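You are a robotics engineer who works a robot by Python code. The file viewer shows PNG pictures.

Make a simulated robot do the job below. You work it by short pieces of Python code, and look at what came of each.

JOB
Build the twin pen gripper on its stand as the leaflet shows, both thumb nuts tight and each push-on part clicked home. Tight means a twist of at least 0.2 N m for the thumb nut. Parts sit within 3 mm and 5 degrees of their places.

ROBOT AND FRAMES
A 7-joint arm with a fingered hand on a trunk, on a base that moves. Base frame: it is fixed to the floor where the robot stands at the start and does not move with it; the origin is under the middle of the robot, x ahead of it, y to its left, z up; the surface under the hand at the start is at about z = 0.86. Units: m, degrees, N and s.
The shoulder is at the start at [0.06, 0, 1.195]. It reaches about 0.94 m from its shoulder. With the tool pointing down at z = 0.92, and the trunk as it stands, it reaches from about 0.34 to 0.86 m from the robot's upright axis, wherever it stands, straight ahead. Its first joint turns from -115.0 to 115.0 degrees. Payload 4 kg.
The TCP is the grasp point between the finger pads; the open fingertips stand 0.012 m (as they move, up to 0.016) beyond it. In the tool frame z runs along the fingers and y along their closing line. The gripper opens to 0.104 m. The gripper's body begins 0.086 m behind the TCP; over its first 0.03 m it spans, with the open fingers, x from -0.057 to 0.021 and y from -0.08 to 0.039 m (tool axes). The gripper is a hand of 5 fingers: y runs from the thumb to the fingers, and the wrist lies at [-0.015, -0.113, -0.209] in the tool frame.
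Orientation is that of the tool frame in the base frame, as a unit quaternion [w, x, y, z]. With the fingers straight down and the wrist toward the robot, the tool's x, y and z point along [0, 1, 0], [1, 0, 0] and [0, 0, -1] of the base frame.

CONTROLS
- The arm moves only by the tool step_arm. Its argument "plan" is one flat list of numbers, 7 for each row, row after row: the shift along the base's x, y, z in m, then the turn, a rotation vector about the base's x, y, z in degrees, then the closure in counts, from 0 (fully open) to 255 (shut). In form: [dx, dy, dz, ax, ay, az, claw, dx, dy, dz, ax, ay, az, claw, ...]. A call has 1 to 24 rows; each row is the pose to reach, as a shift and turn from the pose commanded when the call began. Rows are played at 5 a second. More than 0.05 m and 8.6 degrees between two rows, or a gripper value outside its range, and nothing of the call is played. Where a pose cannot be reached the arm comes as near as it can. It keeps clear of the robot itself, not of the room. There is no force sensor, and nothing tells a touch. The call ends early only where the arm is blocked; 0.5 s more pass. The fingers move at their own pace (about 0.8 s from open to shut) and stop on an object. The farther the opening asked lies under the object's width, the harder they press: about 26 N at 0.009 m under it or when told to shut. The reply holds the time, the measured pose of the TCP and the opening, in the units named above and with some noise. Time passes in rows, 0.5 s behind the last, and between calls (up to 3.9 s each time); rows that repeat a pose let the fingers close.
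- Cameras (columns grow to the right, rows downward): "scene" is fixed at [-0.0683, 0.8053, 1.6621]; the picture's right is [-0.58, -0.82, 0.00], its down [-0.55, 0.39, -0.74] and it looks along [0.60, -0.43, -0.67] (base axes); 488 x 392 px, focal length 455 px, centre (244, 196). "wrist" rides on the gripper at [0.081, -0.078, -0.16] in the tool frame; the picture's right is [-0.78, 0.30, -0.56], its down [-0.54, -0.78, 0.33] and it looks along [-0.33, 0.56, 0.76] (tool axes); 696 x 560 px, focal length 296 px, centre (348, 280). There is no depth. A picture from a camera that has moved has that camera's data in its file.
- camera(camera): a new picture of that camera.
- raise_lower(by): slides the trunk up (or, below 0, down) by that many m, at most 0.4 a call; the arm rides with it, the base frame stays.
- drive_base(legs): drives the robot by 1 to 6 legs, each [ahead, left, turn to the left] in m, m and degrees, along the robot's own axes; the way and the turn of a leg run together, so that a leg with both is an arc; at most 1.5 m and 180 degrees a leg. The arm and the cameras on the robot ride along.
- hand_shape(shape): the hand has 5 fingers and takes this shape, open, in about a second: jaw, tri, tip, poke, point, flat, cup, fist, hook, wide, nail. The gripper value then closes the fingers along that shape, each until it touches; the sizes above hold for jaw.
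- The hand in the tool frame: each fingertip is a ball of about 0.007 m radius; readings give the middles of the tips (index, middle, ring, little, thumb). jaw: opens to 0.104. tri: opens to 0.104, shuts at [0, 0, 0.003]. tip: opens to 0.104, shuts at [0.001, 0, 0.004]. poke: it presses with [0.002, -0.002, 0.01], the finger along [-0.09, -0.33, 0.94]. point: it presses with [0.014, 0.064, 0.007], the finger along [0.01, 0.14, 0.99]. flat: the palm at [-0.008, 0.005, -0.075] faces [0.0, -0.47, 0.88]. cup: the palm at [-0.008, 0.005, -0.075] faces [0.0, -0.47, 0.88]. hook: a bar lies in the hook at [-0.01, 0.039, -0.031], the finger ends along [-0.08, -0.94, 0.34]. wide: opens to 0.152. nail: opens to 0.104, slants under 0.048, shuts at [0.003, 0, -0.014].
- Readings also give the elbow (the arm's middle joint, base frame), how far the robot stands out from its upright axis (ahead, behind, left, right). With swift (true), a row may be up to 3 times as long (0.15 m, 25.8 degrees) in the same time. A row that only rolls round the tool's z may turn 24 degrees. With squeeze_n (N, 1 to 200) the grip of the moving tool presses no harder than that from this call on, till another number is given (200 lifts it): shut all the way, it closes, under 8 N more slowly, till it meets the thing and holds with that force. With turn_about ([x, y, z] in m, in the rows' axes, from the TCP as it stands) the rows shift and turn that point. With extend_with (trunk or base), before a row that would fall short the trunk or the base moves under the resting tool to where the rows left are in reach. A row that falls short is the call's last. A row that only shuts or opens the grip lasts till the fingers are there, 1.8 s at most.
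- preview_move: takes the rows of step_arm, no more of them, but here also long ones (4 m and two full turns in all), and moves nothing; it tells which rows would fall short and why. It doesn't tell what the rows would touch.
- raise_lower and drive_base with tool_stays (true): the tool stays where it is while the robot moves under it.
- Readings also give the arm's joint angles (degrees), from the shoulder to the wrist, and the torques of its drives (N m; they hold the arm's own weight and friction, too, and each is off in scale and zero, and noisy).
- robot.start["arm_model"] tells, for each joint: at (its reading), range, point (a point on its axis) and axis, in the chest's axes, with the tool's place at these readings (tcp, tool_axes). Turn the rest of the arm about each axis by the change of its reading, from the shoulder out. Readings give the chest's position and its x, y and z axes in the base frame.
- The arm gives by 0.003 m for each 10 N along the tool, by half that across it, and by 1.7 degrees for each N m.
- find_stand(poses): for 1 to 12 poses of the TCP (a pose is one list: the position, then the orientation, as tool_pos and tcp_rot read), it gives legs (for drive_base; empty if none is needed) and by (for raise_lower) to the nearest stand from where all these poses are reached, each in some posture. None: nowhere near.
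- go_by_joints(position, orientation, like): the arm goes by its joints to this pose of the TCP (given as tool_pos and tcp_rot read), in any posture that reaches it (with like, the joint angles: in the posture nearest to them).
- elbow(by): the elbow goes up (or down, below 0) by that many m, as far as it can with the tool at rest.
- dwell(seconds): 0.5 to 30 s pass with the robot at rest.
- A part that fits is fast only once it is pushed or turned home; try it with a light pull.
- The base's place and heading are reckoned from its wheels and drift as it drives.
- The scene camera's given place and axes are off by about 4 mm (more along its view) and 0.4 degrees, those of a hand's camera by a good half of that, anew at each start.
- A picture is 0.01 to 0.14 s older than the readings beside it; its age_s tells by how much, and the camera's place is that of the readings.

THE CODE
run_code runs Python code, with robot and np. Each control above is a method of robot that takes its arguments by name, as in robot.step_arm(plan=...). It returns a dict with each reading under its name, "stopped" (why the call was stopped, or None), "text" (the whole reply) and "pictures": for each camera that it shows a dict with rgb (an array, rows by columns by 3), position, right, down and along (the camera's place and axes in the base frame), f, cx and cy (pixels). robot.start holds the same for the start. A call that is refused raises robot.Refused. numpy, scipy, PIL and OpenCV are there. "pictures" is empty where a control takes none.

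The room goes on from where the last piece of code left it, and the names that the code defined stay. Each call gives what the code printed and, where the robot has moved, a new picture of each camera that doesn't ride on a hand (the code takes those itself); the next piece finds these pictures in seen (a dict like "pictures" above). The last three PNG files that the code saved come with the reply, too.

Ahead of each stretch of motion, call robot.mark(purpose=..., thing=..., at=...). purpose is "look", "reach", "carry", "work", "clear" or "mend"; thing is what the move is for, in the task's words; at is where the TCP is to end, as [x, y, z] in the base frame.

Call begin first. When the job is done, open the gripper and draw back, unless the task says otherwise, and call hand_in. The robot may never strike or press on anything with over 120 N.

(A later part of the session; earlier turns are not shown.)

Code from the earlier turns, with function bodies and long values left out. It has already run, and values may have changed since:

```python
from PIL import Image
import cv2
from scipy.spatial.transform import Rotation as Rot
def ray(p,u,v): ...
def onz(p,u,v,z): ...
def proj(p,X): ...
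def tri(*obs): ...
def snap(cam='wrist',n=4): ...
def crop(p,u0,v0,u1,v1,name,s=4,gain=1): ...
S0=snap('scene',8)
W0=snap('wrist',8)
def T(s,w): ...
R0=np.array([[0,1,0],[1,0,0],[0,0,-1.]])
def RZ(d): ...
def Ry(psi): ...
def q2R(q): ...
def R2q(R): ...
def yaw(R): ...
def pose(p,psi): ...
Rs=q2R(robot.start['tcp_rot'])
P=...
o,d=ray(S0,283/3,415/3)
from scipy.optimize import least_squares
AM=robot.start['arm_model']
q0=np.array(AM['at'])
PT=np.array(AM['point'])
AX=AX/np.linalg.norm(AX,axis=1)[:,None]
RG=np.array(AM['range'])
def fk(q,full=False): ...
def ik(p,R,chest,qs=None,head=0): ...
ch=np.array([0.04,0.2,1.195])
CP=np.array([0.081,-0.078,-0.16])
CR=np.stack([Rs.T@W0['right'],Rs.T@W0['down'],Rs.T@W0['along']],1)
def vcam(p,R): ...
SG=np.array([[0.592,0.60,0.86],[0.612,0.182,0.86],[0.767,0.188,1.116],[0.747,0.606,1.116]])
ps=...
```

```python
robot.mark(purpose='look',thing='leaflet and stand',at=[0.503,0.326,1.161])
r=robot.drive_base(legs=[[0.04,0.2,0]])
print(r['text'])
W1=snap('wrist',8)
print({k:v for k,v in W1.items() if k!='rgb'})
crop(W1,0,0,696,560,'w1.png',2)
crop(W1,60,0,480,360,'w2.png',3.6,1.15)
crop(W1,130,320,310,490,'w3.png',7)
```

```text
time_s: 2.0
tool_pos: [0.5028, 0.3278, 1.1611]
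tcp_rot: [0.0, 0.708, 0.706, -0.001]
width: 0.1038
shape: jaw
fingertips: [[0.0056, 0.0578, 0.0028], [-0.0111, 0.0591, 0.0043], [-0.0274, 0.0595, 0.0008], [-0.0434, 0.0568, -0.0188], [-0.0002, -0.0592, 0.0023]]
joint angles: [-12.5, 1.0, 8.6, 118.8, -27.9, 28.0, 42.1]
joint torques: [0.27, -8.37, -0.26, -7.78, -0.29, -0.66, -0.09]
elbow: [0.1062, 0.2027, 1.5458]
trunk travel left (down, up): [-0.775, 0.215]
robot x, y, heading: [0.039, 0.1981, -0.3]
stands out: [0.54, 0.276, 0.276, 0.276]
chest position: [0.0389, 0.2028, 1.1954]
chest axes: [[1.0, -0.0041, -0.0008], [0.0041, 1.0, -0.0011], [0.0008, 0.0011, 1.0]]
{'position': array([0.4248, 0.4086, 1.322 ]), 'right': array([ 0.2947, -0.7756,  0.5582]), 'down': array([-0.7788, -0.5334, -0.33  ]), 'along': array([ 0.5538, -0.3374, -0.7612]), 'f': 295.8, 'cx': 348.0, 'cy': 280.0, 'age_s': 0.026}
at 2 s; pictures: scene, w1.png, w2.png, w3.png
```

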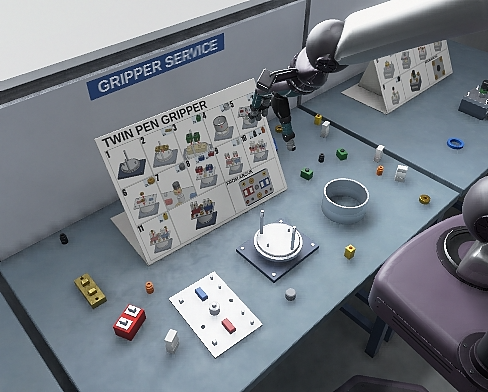

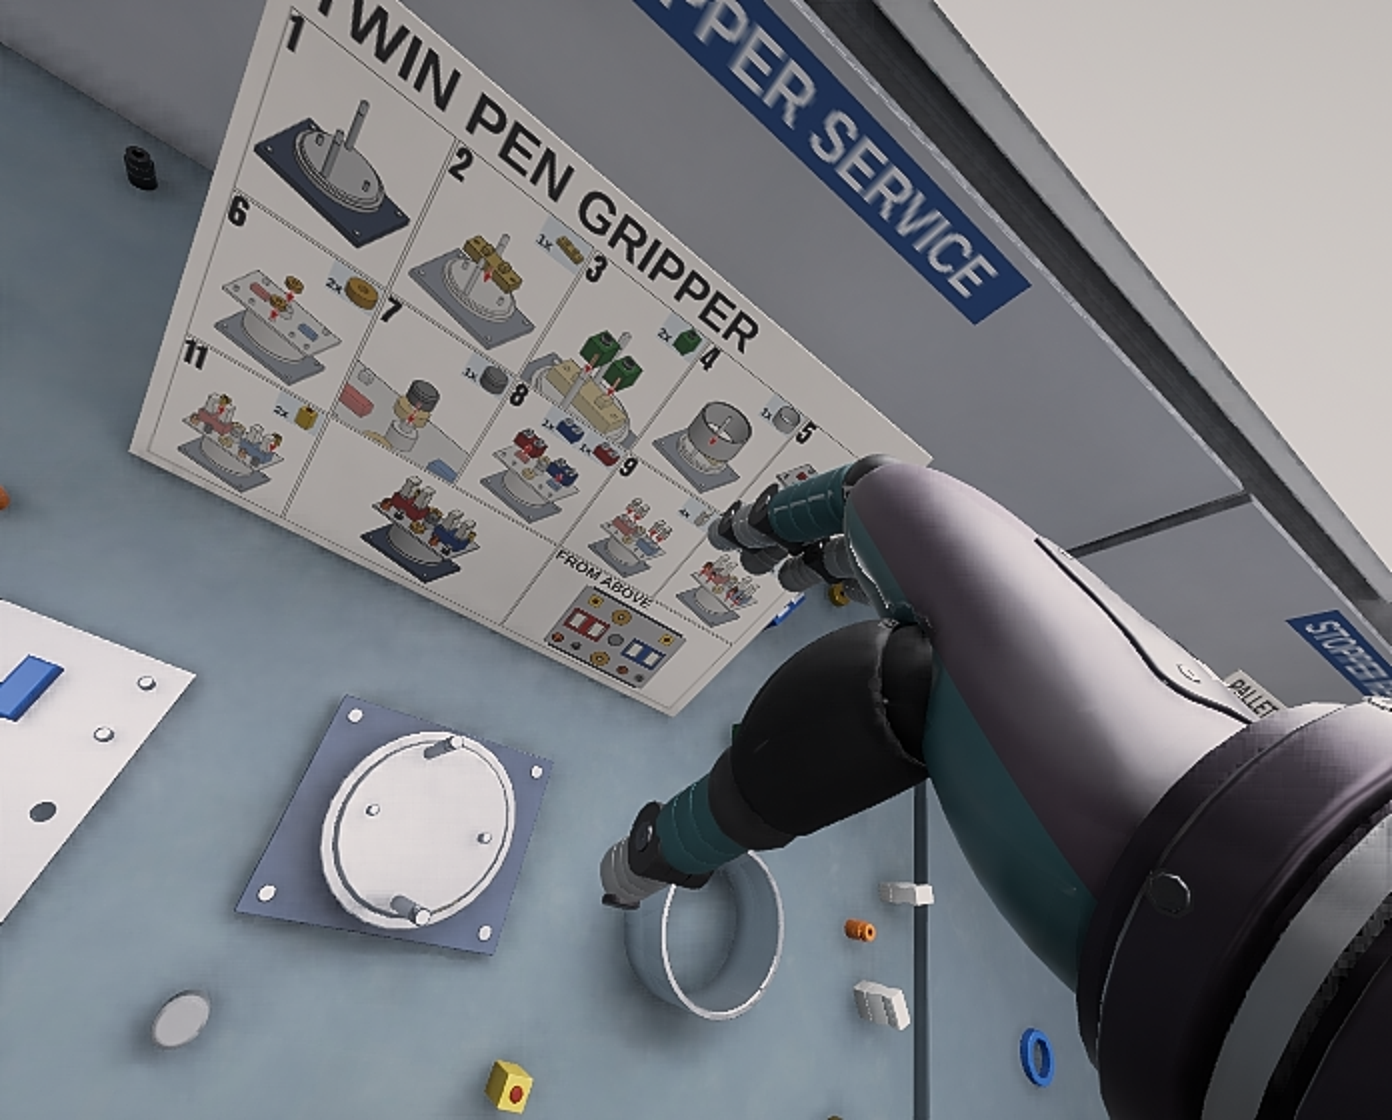

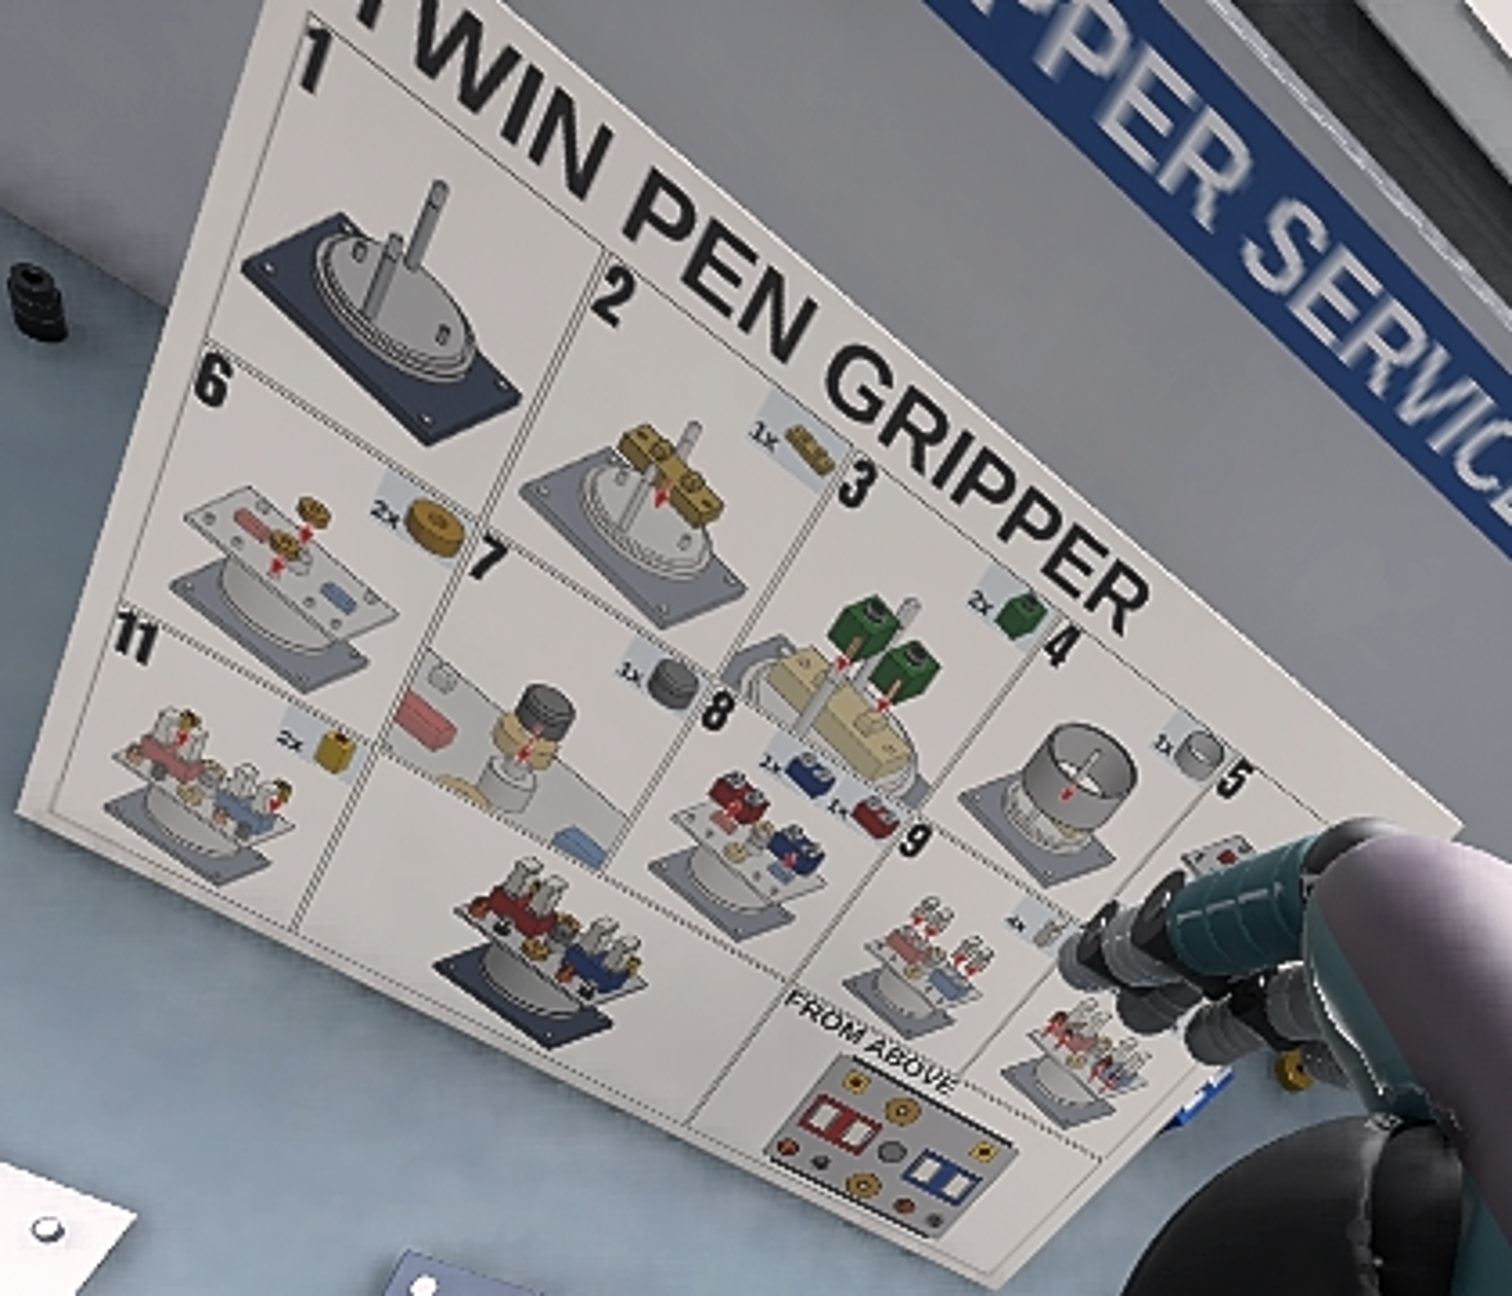

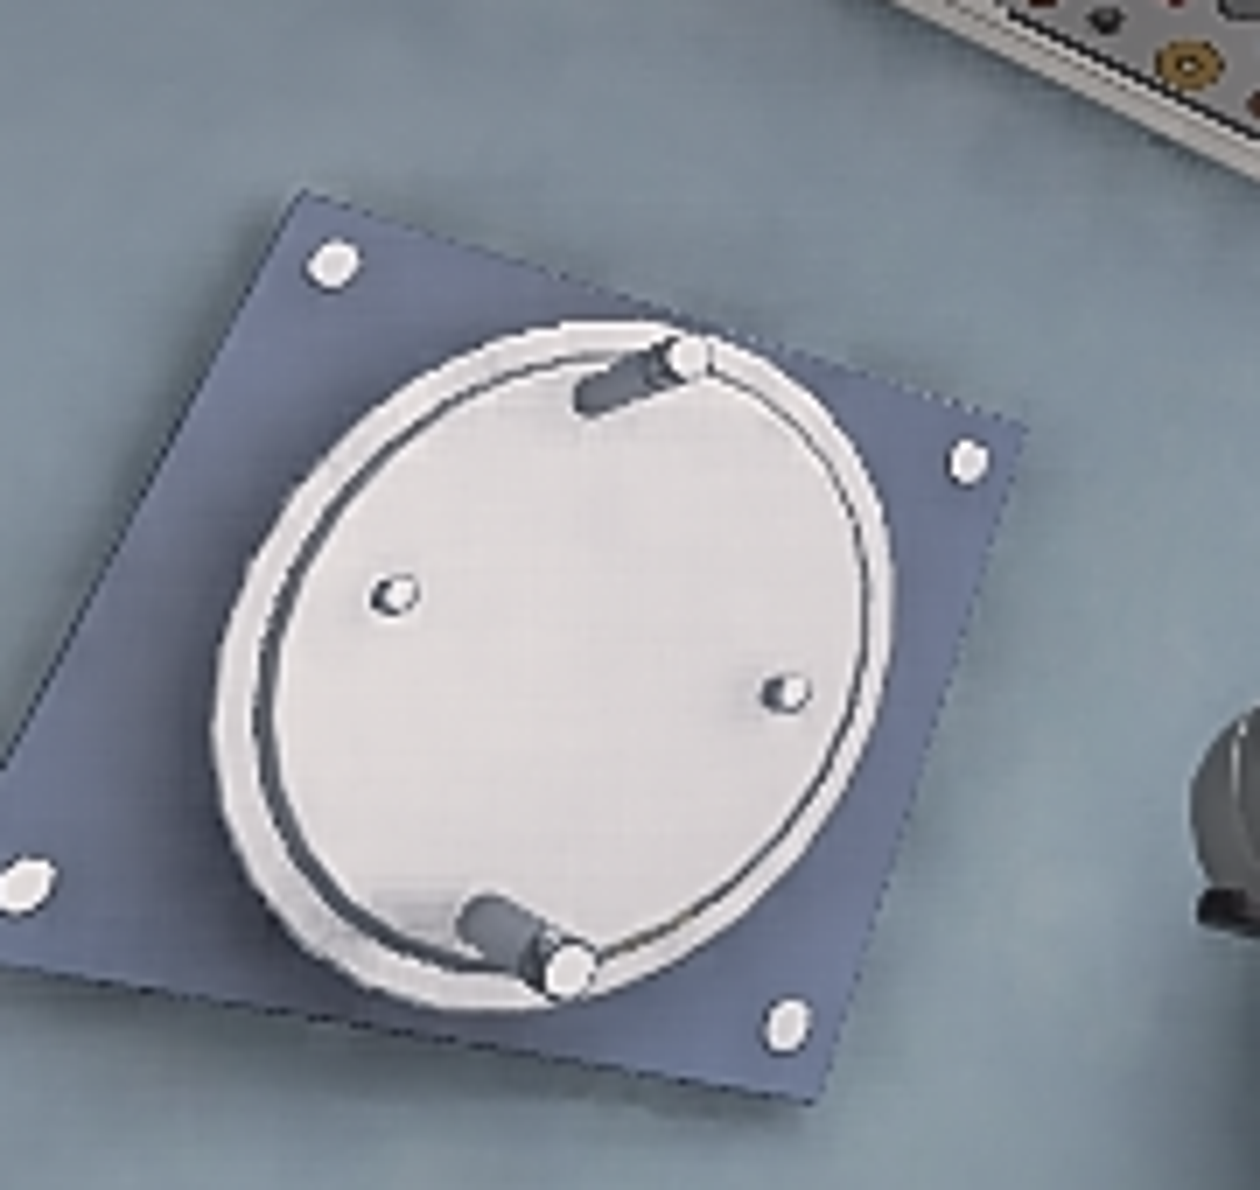

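```python
def rect(p,O,ex,ey,w,h,res,gain=1.0):
    # picture of the plane O+a*ex+b*ey, a right, b down
    a,b=np.meshgrid((np.arange(int(w/res))+.5)*res,(np.arange(int(h/res))+.5)*res)
    X=np.array(O)+a[...,None]*np.array(ex)+b[...,None]*np.array(ey)
    uv=proj(p,X).astype(np.float32)-0.5
    return np.clip(cv2.remap(p['rgb'],uv[...,0],uv[...,1],cv2.INTER_CUBIC)*float(gain),0,255).astype(np.uint8)
def T2(a,b): return tri((W0,a[0]/2,a[1]/2),(W1,b[0]/2,b[1]/2))
for k,a,b in [('TR',(724,218),(933,458)),('BR',(492,559),(675,716)),('studfar',(112.3,475.7),(456.6,742)),('studnear',(21.7,645.4),(422.3,917)),('screwR',(203,740),(484.9,932.9)),('screwFR',(299,586),(536.6,771.7)),('screwFL',(58.6,493.4),(355,715.4)),('pinL',(36.6,570),(373.7,809.4)),('pinR',(193.4,622.3),(486.3,837.4)),('yel',(207,903),(516,1094)),('nut2',(720,470),(838,595))]:
    print(k,*T2(a,b))
BL=onz(W1,129/2,452/2,0.86); BR=T2((492,559),(675,716))[0]; TR=T2((724,218),(933,458))[0]; BR=onz(W1,675/2,716/2,0.86)
print(BL,BR,TR)
ex=(BR-BL)/np.linalg.norm(BR-BL); ey=BR-TR; ey-=ex*(ey@ex); H=np.linalg.norm(ey); ey/=H; Wd=np.linalg.norm(BR-BL)
print(Wd,H)
TL=BL-ey*H
Image.fromarray(rect(W1,TL,ex,ey,Wd,H,0.00028,1.25)).save('l1.png')
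```

```text
TR [0.7479 0.1856 1.1289] [array([ 0.2, -0.3]), array([-0.2,  0.2])]
BR [0.5983 0.1773 0.8764] [array([ 0., -0.]), array([ 0., -0.])]
studfar [0.4883 0.3482 0.9729] [array([-1. ,  0.6]), array([ 0.6, -0.8])]
studnear [0.4107 0.3224 0.9732] [array([-1.3,  0.8]), array([ 0.7, -1. ])]
screwR [0.4095 0.2582 0.8798] [array([-0.6,  0.5]), array([ 0.3, -0.6])]
screwFR [0.5097 0.271  0.8788] [array([-0.4,  0.3]), array([ 0.3, -0.4])]
screwFL [0.4939 0.3968 0.8774] [array([-0.9,  0.5]), array([ 0.6, -0.7])]
pinL [0.4476 0.3612 0.9148] [array([-0.9,  0.5]), array([ 0.5, -0.7])]
pinR [0.4563 0.2943 0.9153] [array([-0.7,  0.5]), array([ 0.4, -0.6])]
yel [0.3434 0.2077 0.8986] [array([-0.8,  0.9]), array([ 0.4, -0.9])]
nut2 [0.8255 0.0251 0.8772] [array([-0.7,  0.7]), array([ 0.7, -0.7])]
[0.5794 0.5967 0.86  ] [0.6047 0.1688 0.86  ] [0.7479 0.1856 1.1289]
0.4286763770740657 0.30499674693813
at 2 s; pictures: l1.png
```

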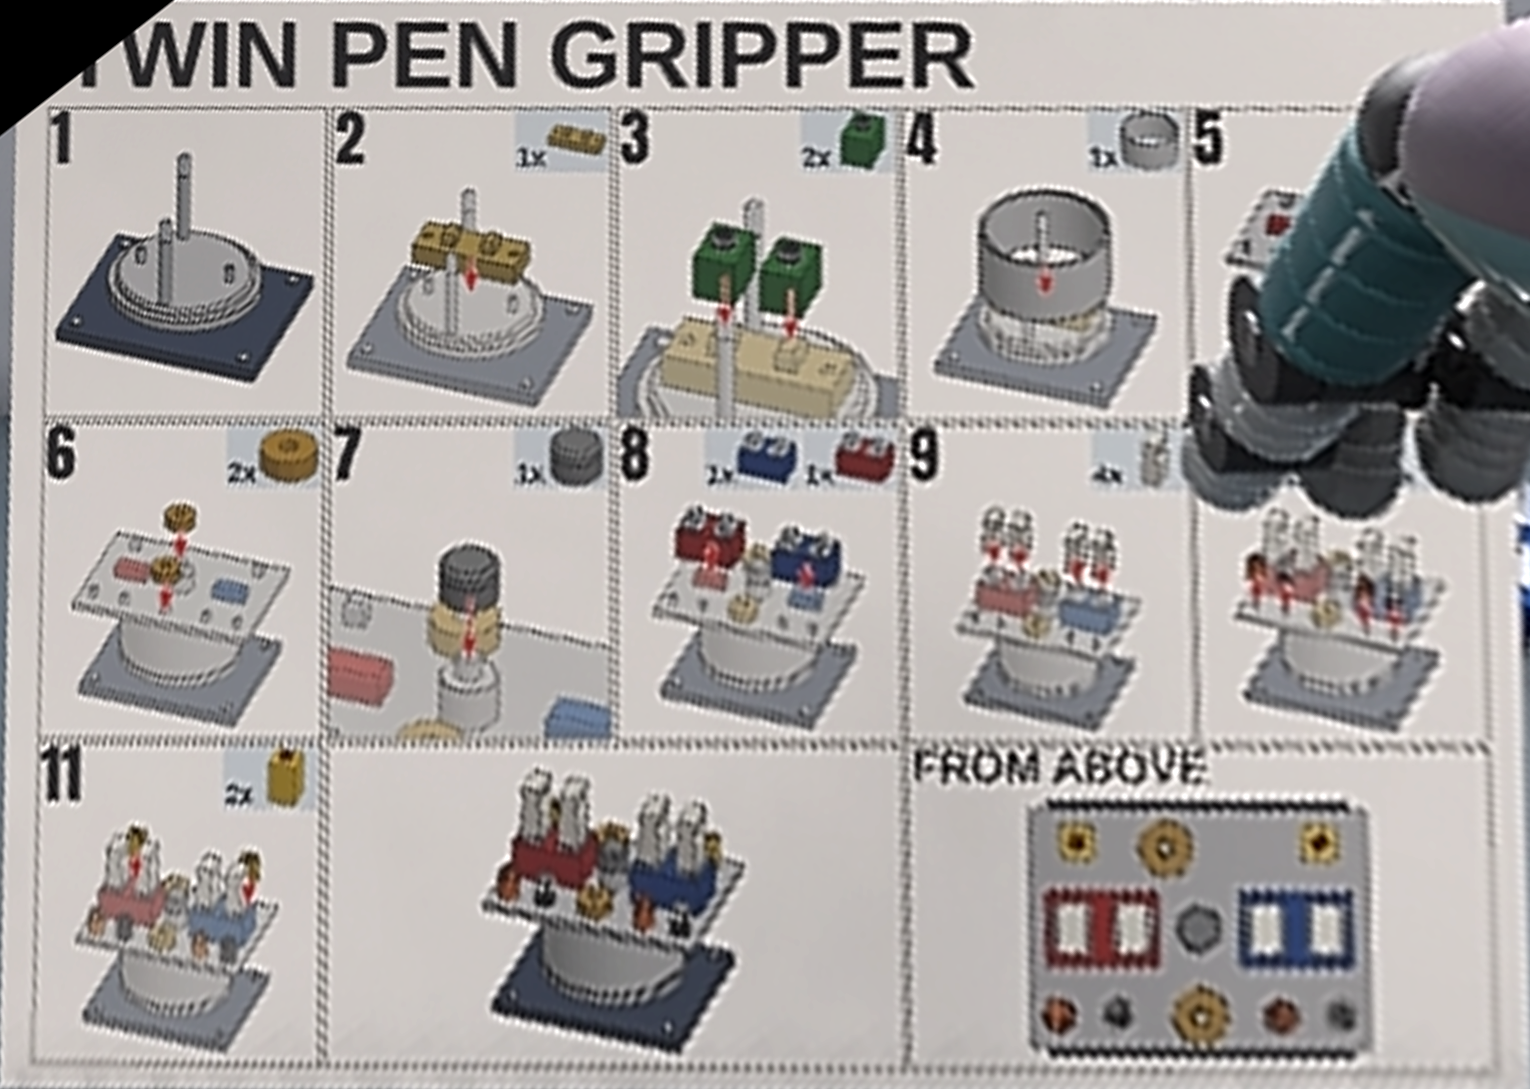

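```python
class St: pass
G=St(); G.p=np.array(r['tool_pos']); G.R=Ry(0); G.claw=0; G.r=r; G.log=[]; G.pics={}
def slerp(Ra,Rb,t): return Rot.from_rotvec(Rot.from_matrix(Rb@Ra.T).as_rotvec()*t).as_matrix()@Ra
def ang(Ra,Rb): return np.degrees(np.linalg.norm(Rot.from_matrix(Rb@Ra.T).as_rotvec()))
def path(wps,v=0.04,w=8.0,rad=0.03,ease=True,vend=None):
    # wps: (pos, R or yaw or None, claw or None); rounded polyline sampled into rows
    P=[G.p.copy()];Rr=[G.R.copy()];C=[G.claw]
    for wp in wps:
        p=np.array(wp[0],float);R=wp[1] if len(wp)>1 else None;c=wp[2] if len(wp)>2 else None
        R=Rr[-1] if R is None else (Ry(R) if np.isscalar(R) else R)
        P.append(p);Rr.append(R);C.append(C[-1] if c is None else c)
    L=[max(np.linalg.norm(P[i+1]-P[i])/v,ang(Rr[i],Rr[i+1])/w,1e-3) for i in range(len(wps))]
    S=np.r_[0,np.cumsum(L)]
    def at(s):
        s=min(max(s,0),S[-1]); i=min(np.searchsorted(S,s,side='right')-1,len(L)-1); t=(s-S[i])/L[i]
        return P[i]+(P[i+1]-P[i])*t,slerp(Rr[i],Rr[i+1],t),C[i]+(C[i+1]-C[i])*t
    def sm(s):
        p,R,c=at(s)
        for i in range(1,len(P)-1):
            h=min(rad/v,L[i-1]/2,L[i]/2)
            if h>0 and abs(s-S[i])<h:
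                t=(s-S[i]+h)/(2*h);a=at(S[i]-h)[0];b=at(S[i]+h)[0]
                p=(1-t)**2*a+2*t*(1-t)*P[i]+t*t*b
        return p,R,c
    n=int(np.ceil(S[-1]-1e-6))
    if ease and S[-1]>1.2:
        n=int(np.ceil(S[-1]+0.95)); wt=np.ones(n); wt[0]=0.6; wt[-1]=0.45
    else: wt=np.ones(max(n,1))
    return [sm(s) for s in np.cumsum(wt)/wt.sum()*S[-1]]
def toplan(rows):
    pl=[]
    for p,R,c in rows: pl+=list(p-G.p)+list(np.degrees(Rot.from_matrix(R@G.R.T).as_rotvec()))+[int(round(c))]
    return [float(x) for x in pl]
def note(r,show=True):
    G.r=r; G.mp=np.array(r['tool_pos']); G.mR=q2R(r['tcp_rot'])
    G.log.append(dict(p=G.p.copy(),R=G.R.copy(),claw=G.claw,r={k:v for k,v in r.items() if k not in('pictures','text')}))
    if show: print('t',r['time_s'],'cmd',G.p,'yaw %.1f'%yaw(G.R),'err mm',((G.mp-G.p)*1000).round(1),'rot',np.degrees(Rot.from_matrix(G.mR@G.R.T).as_rotvec()).round(2),'w',r['width'],'stop',r['stopped'])
def play(rows,show=True,**kw):
    while rows:
        k=len(rows) if len(rows)<=24 else min(24,(len(rows)+1)//2)
        ch_,rows=rows[:k],rows[k:]
        r=robot.step_arm(plan=toplan(ch_),**kw)
        G.p,G.R,G.claw=ch_[-1][0].copy(),ch_[-1][1].copy(),int(round(ch_[-1][2]))
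        note(r,show)
        if r['stopped']: print(r['text']); raise RuntimeError('stopped')
    return r
def go(*wps,v=0.04,w=8.0,rad=0.03,ease=True,**kw): return play(path(wps,v,w,rad,ease),**kw)
def pre(*wps,v=0.04,w=8.0,rad=0.03):
    rows=path(wps,v,w,rad); rows=rows if len(rows)<=24 else rows[::-1][::2][::-1]
    print(len(rows),robot.preview_move(plan=toplan(rows))['text'])
def pic(name,n=6):
    p=snap('wrist',n); p['cp']=G.p.copy(); p['cR']=G.R.copy(); p['r']=G.log[-1]['r'] if G.log else None; G.pics[name]=p; return p
q=robot.camera(camera='wrist')['pictures']['wrist']; print(q['position'],q['along'],q['age_s'])
G.pics['W0']=W0;G.pics['W1']=W1;W1['cp']=G.p.copy();W1['cR']=G.R.copy()
robot.mark(purpose='reach',thing='brass manifold',at=[0.585,0.735,0.87])
r=robot.hand_shape(shape='tri'); note(r); print(r['fingertips'])
pre(([0.51,0.54,1.08],5))
r=go(([0.51,0.54,1.08],5)); print(r['text'], r['pictures'].keys())
W2=pic('W2'); print({k:v for k,v in W2.items() if k in('position','along','right','age_s')})
crop(W2,0,0,696,560,'w1.png',2)
```

```text
[0.4248 0.4086 1.322 ] [ 0.5538 -0.3374 -0.7612] 0.026
t 2.9 cmd [0.5028 0.3278 1.1611] yaw 0.0 err mm [ 0.  -0.3  0.2] rot [-0.08  0.08 -0.32] w 0.1019 stop None
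[[0.0079, 0.0585, 0.0032], [-0.0088, 0.0585, 0.0047], [-0.0248, -0.0053, -0.0528], [-0.0365, -0.009, -0.0563], [-0.0001, -0.06, 0.0022]]
7 every row is in reach
fingertips at the last pose, as now bent (base frame): [[0.566, 0.55, 1.077], [0.568, 0.534, 1.077], [0.504, 0.512, 1.134], [0.503, 0.5, 1.137], [0.449, 0.533, 1.079]]
t 5.6 cmd [0.51 0.54 1.08] yaw 5.0 err mm [-1.8 -0.3  0.1] rot [-0.08  0.08 -0.22] w 0.1019 stop None
time_s: 5.6
tool_pos: [0.5082, 0.5397, 1.0801]
tcp_rot: [0.0, 0.677, 0.736, -0.001]
width: 0.1019
shape: tri
fingertips: [[0.0079, 0.0585, 0.0032], [-0.0088, 0.0585, 0.0047], [-0.0257, -0.0071, -0.0551], [-0.0363, -0.0084, -0.0606], [-0.0001, -0.06, 0.0022]]
joint angles: [-37.6, 26.9, 11.3, 102.0, -56.2, 35.0, 84.3]
joint torques: [0.57, -15.6, 0.51, -6.46, -0.42, -0.19, -0.11]
elbow: [0.2257, 0.2979, 1.508]
joints allow a turn about the tool's z of: [140.0, -220.0]
trunk travel left (down, up): [-0.775, 0.215]
robot x, y, heading: [0.039, 0.1983, -0.3]
stands out: [0.546, 0.276, 0.367, 0.276]
chest position: [0.0407, 0.2042, 1.1935]
chest axes: [[1.0, -0.0042, -0.0011], [0.0042, 1.0, -0.0016], [0.0011, 0.0016, 1.0]] dict_keys([])
{'position': array([0.4252, 0.6136, 1.2394]), 'right': array([ 0.3615, -0.7478,  0.5568]), 'along': array([ 0.5796, -0.2876, -0.7625]), 'age_s': 0.019}
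at 6 s; pictures: scene, w1.png
```

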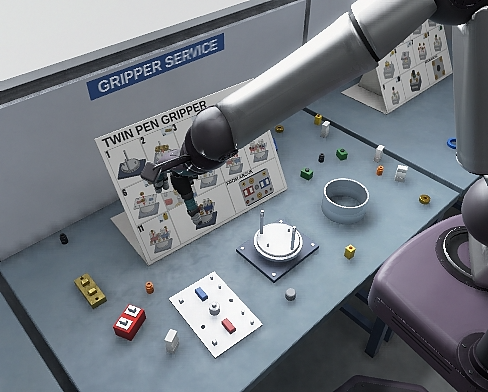

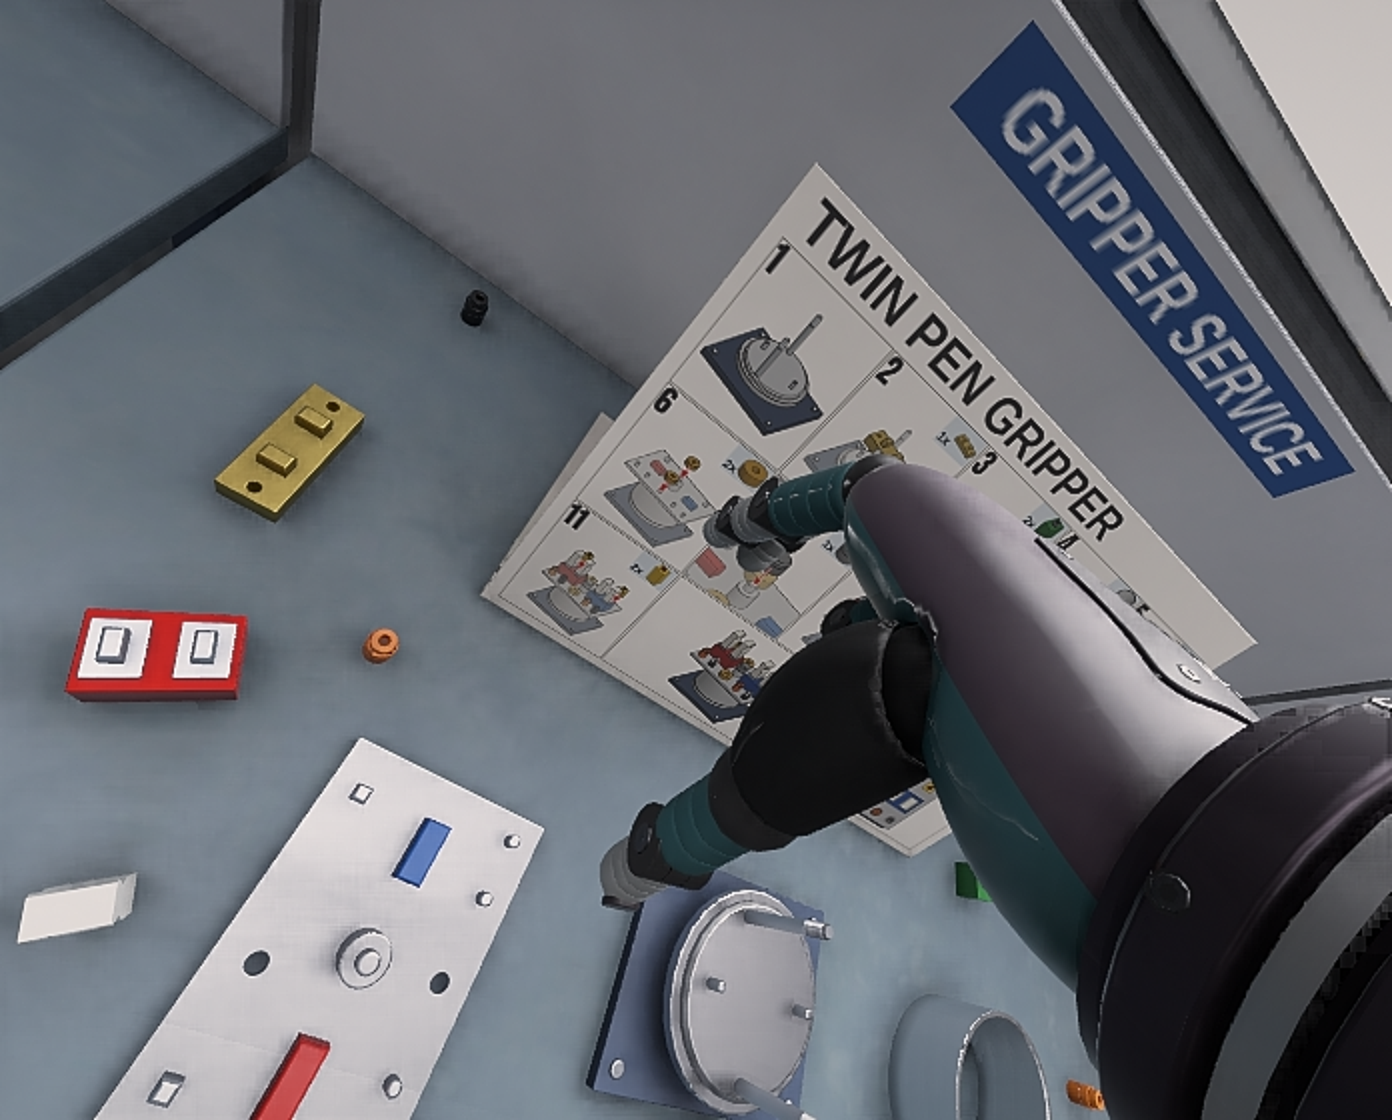

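```python
def camtool(p):
    M=np.stack([p['right'],p['down'],p['along']],1); U,_,Vt=np.linalg.svd(M); M=U@Vt
    R=M@CR.T; return p['position']-R@CP,R
U,_,Vt=np.linalg.svd(CR); CR=U@Vt
for n in ['W1','W2']:
    t,R=camtool(G.pics[n]); print(n,(t-G.pics[n]['cp'])*1000,np.degrees(Rot.from_matrix(R@G.pics[n]['cR'].T).as_rotvec()))
def T3(a,b): return tri((W1,a[0]/2,a[1]/2),(W2,b[0]/2,b[1]/2))
for k,a,b in [('BL',(129,452),(480,596)),('BR',(675,716),(910,857)),('TR',(933,458),(1258,642)),('studfar',(456.6,742),(826,932)),('screwNL',(266.5,892),(617,1069)),('pinL',(373.7,809.4),(720,984)),('pinR',(486.3,837.4),(807,1013)),('platecorner',(196,675),(545,829)),('peg1',(147,682),(514,841)),('peg2',(104,733),(485,898)),('hole',(43,811),(439,983)),('blackL',(137,153),(478,297))]:
    print(k,*T3(a,b))
for k,(u,v) in dict(a=(315,384),b=(364,415),c=(275,513),d=(215,482),h1=(334,406),h2=(254,486)).items(): print('brass',k,onz(W2,u/2,v/2,0.875))
crop(W2,90,180,200,270,'w1.png',10)
```

```text
W1 [-0.7062 -0.5858  0.7531] [-0.0995  0.2124 -0.0796]
W2 [-1.0254 -0.6392 -0.9601] [-0.0587  0.2965 -0.1233]
BL [0.5775 0.5943 0.8663] [array([ 0.1, -0.2]), array([-0.1,  0.2])]
BR [0.6023 0.1717 0.8654] [array([-0. ,  0.1]), array([ 0. , -0.1])]
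TR [0.7515 0.1837 1.1279] [array([ 0.2, -0.5]), array([-0.4,  0.4])]
studfar [0.4889 0.3474 0.967 ] [array([ 0.2, -0.5]), array([-0.1,  0.5])]
screwNL [0.393  0.3842 0.8735] [array([ 0.3, -0.5]), array([-0.2,  0.5])]
pinL [0.4481 0.3607 0.9088] [array([ 0.5, -1. ]), array([-0.3,  1.1])]
pinR [0.4565 0.293  0.91  ] [array([ 0.2, -0.5]), array([-0.1,  0.6])]
platecorner [0.4792 0.4837 0.868 ] [array([ 0.4, -0.6]), array([-0.3,  0.6])]
peg1 [0.4652 0.4991 0.8743] [array([ 0.4, -0.6]), array([-0.3,  0.6])]
peg2 [0.4353 0.4981 0.8736] [array([ 0.4, -0.6]), array([-0.3,  0.6])]
hole [0.3948 0.4963 0.8669] [array([ 0.5, -0.5]), array([-0.3,  0.6])]
blackL [0.7603 0.724  0.8827] [array([0. , 0.1]), array([ 0. , -0.1])]
brass a [0.6261 0.7461 0.875 ]
brass b [0.6289 0.7158 0.875 ]
brass c [0.5476 0.7076 0.875 ]
brass d [0.544  0.7378 0.875 ]
brass h1 [0.6216 0.7303 0.875 ]
brass h2 [0.5536 0.7244 0.875 ]
at 6 s; pictures: w1.png
```

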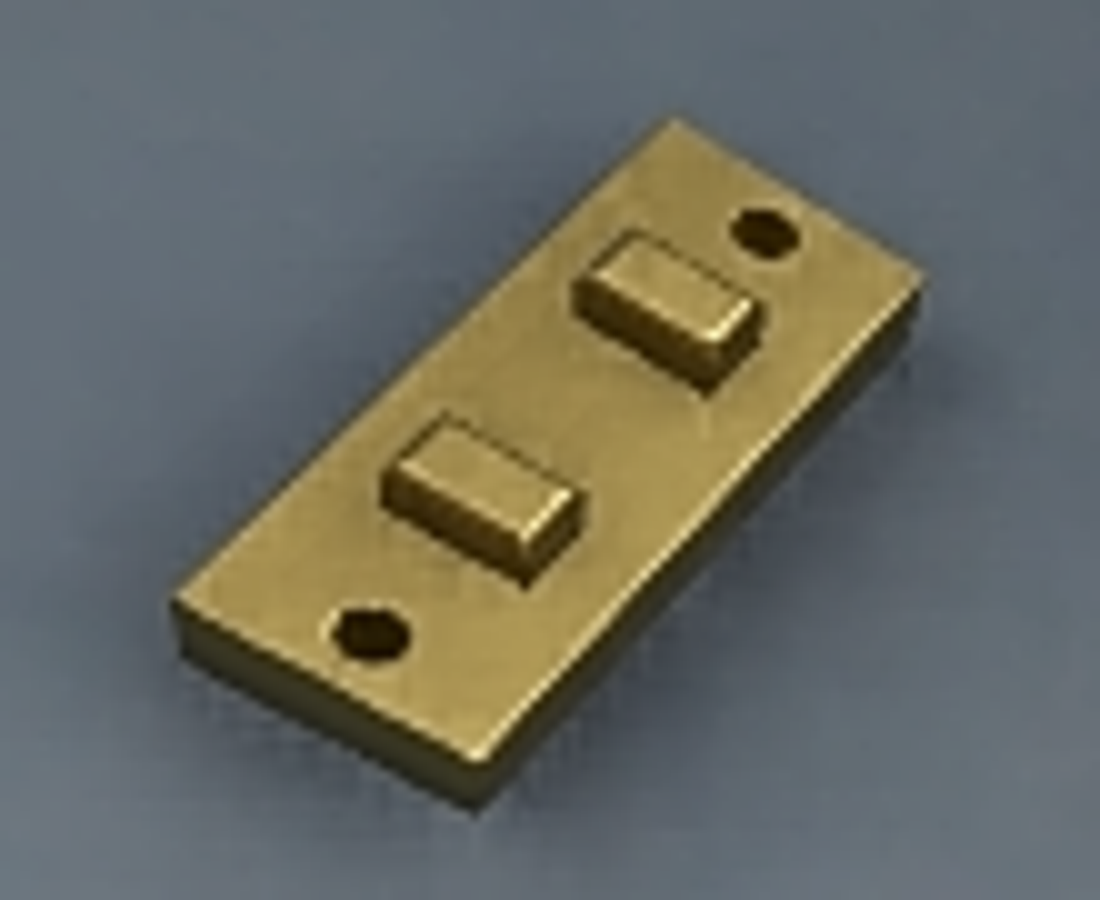

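```python
r=go(([0.548,0.685,1.0],5.6),([0.586,0.727,0.93],5.6),rad=0.05)
W3=pic('W3'); t,R=camtool(W3); print((t-G.p)*1000,np.degrees(Rot.from_matrix(R@G.R.T).as_rotvec()))
print(r['joint angles'],r['joint torques'],r['chest position'])
crop(W3,0,0,696,560,'w1.png',2)
```

```text
t 7.7 cmd [0.586 0.727 0.93 ] yaw 5.6 err mm [-0.6 -2.9  1.2] rot [-0.26  0.39 -0.33] w 0.1019 stop None
[-0.4711 -3.0619  1.0863] [-0.2504  0.4973 -0.2435]
[-47.7, 68.4, 12.1, 54.1, -57.0, 44.0, 82.0] [-0.19, -23.99, 0.24, -7.14, -0.69, -0.23, -0.04] [0.0413, 0.205, 1.1963]
at 8 s; pictures: scene, w1.png
```

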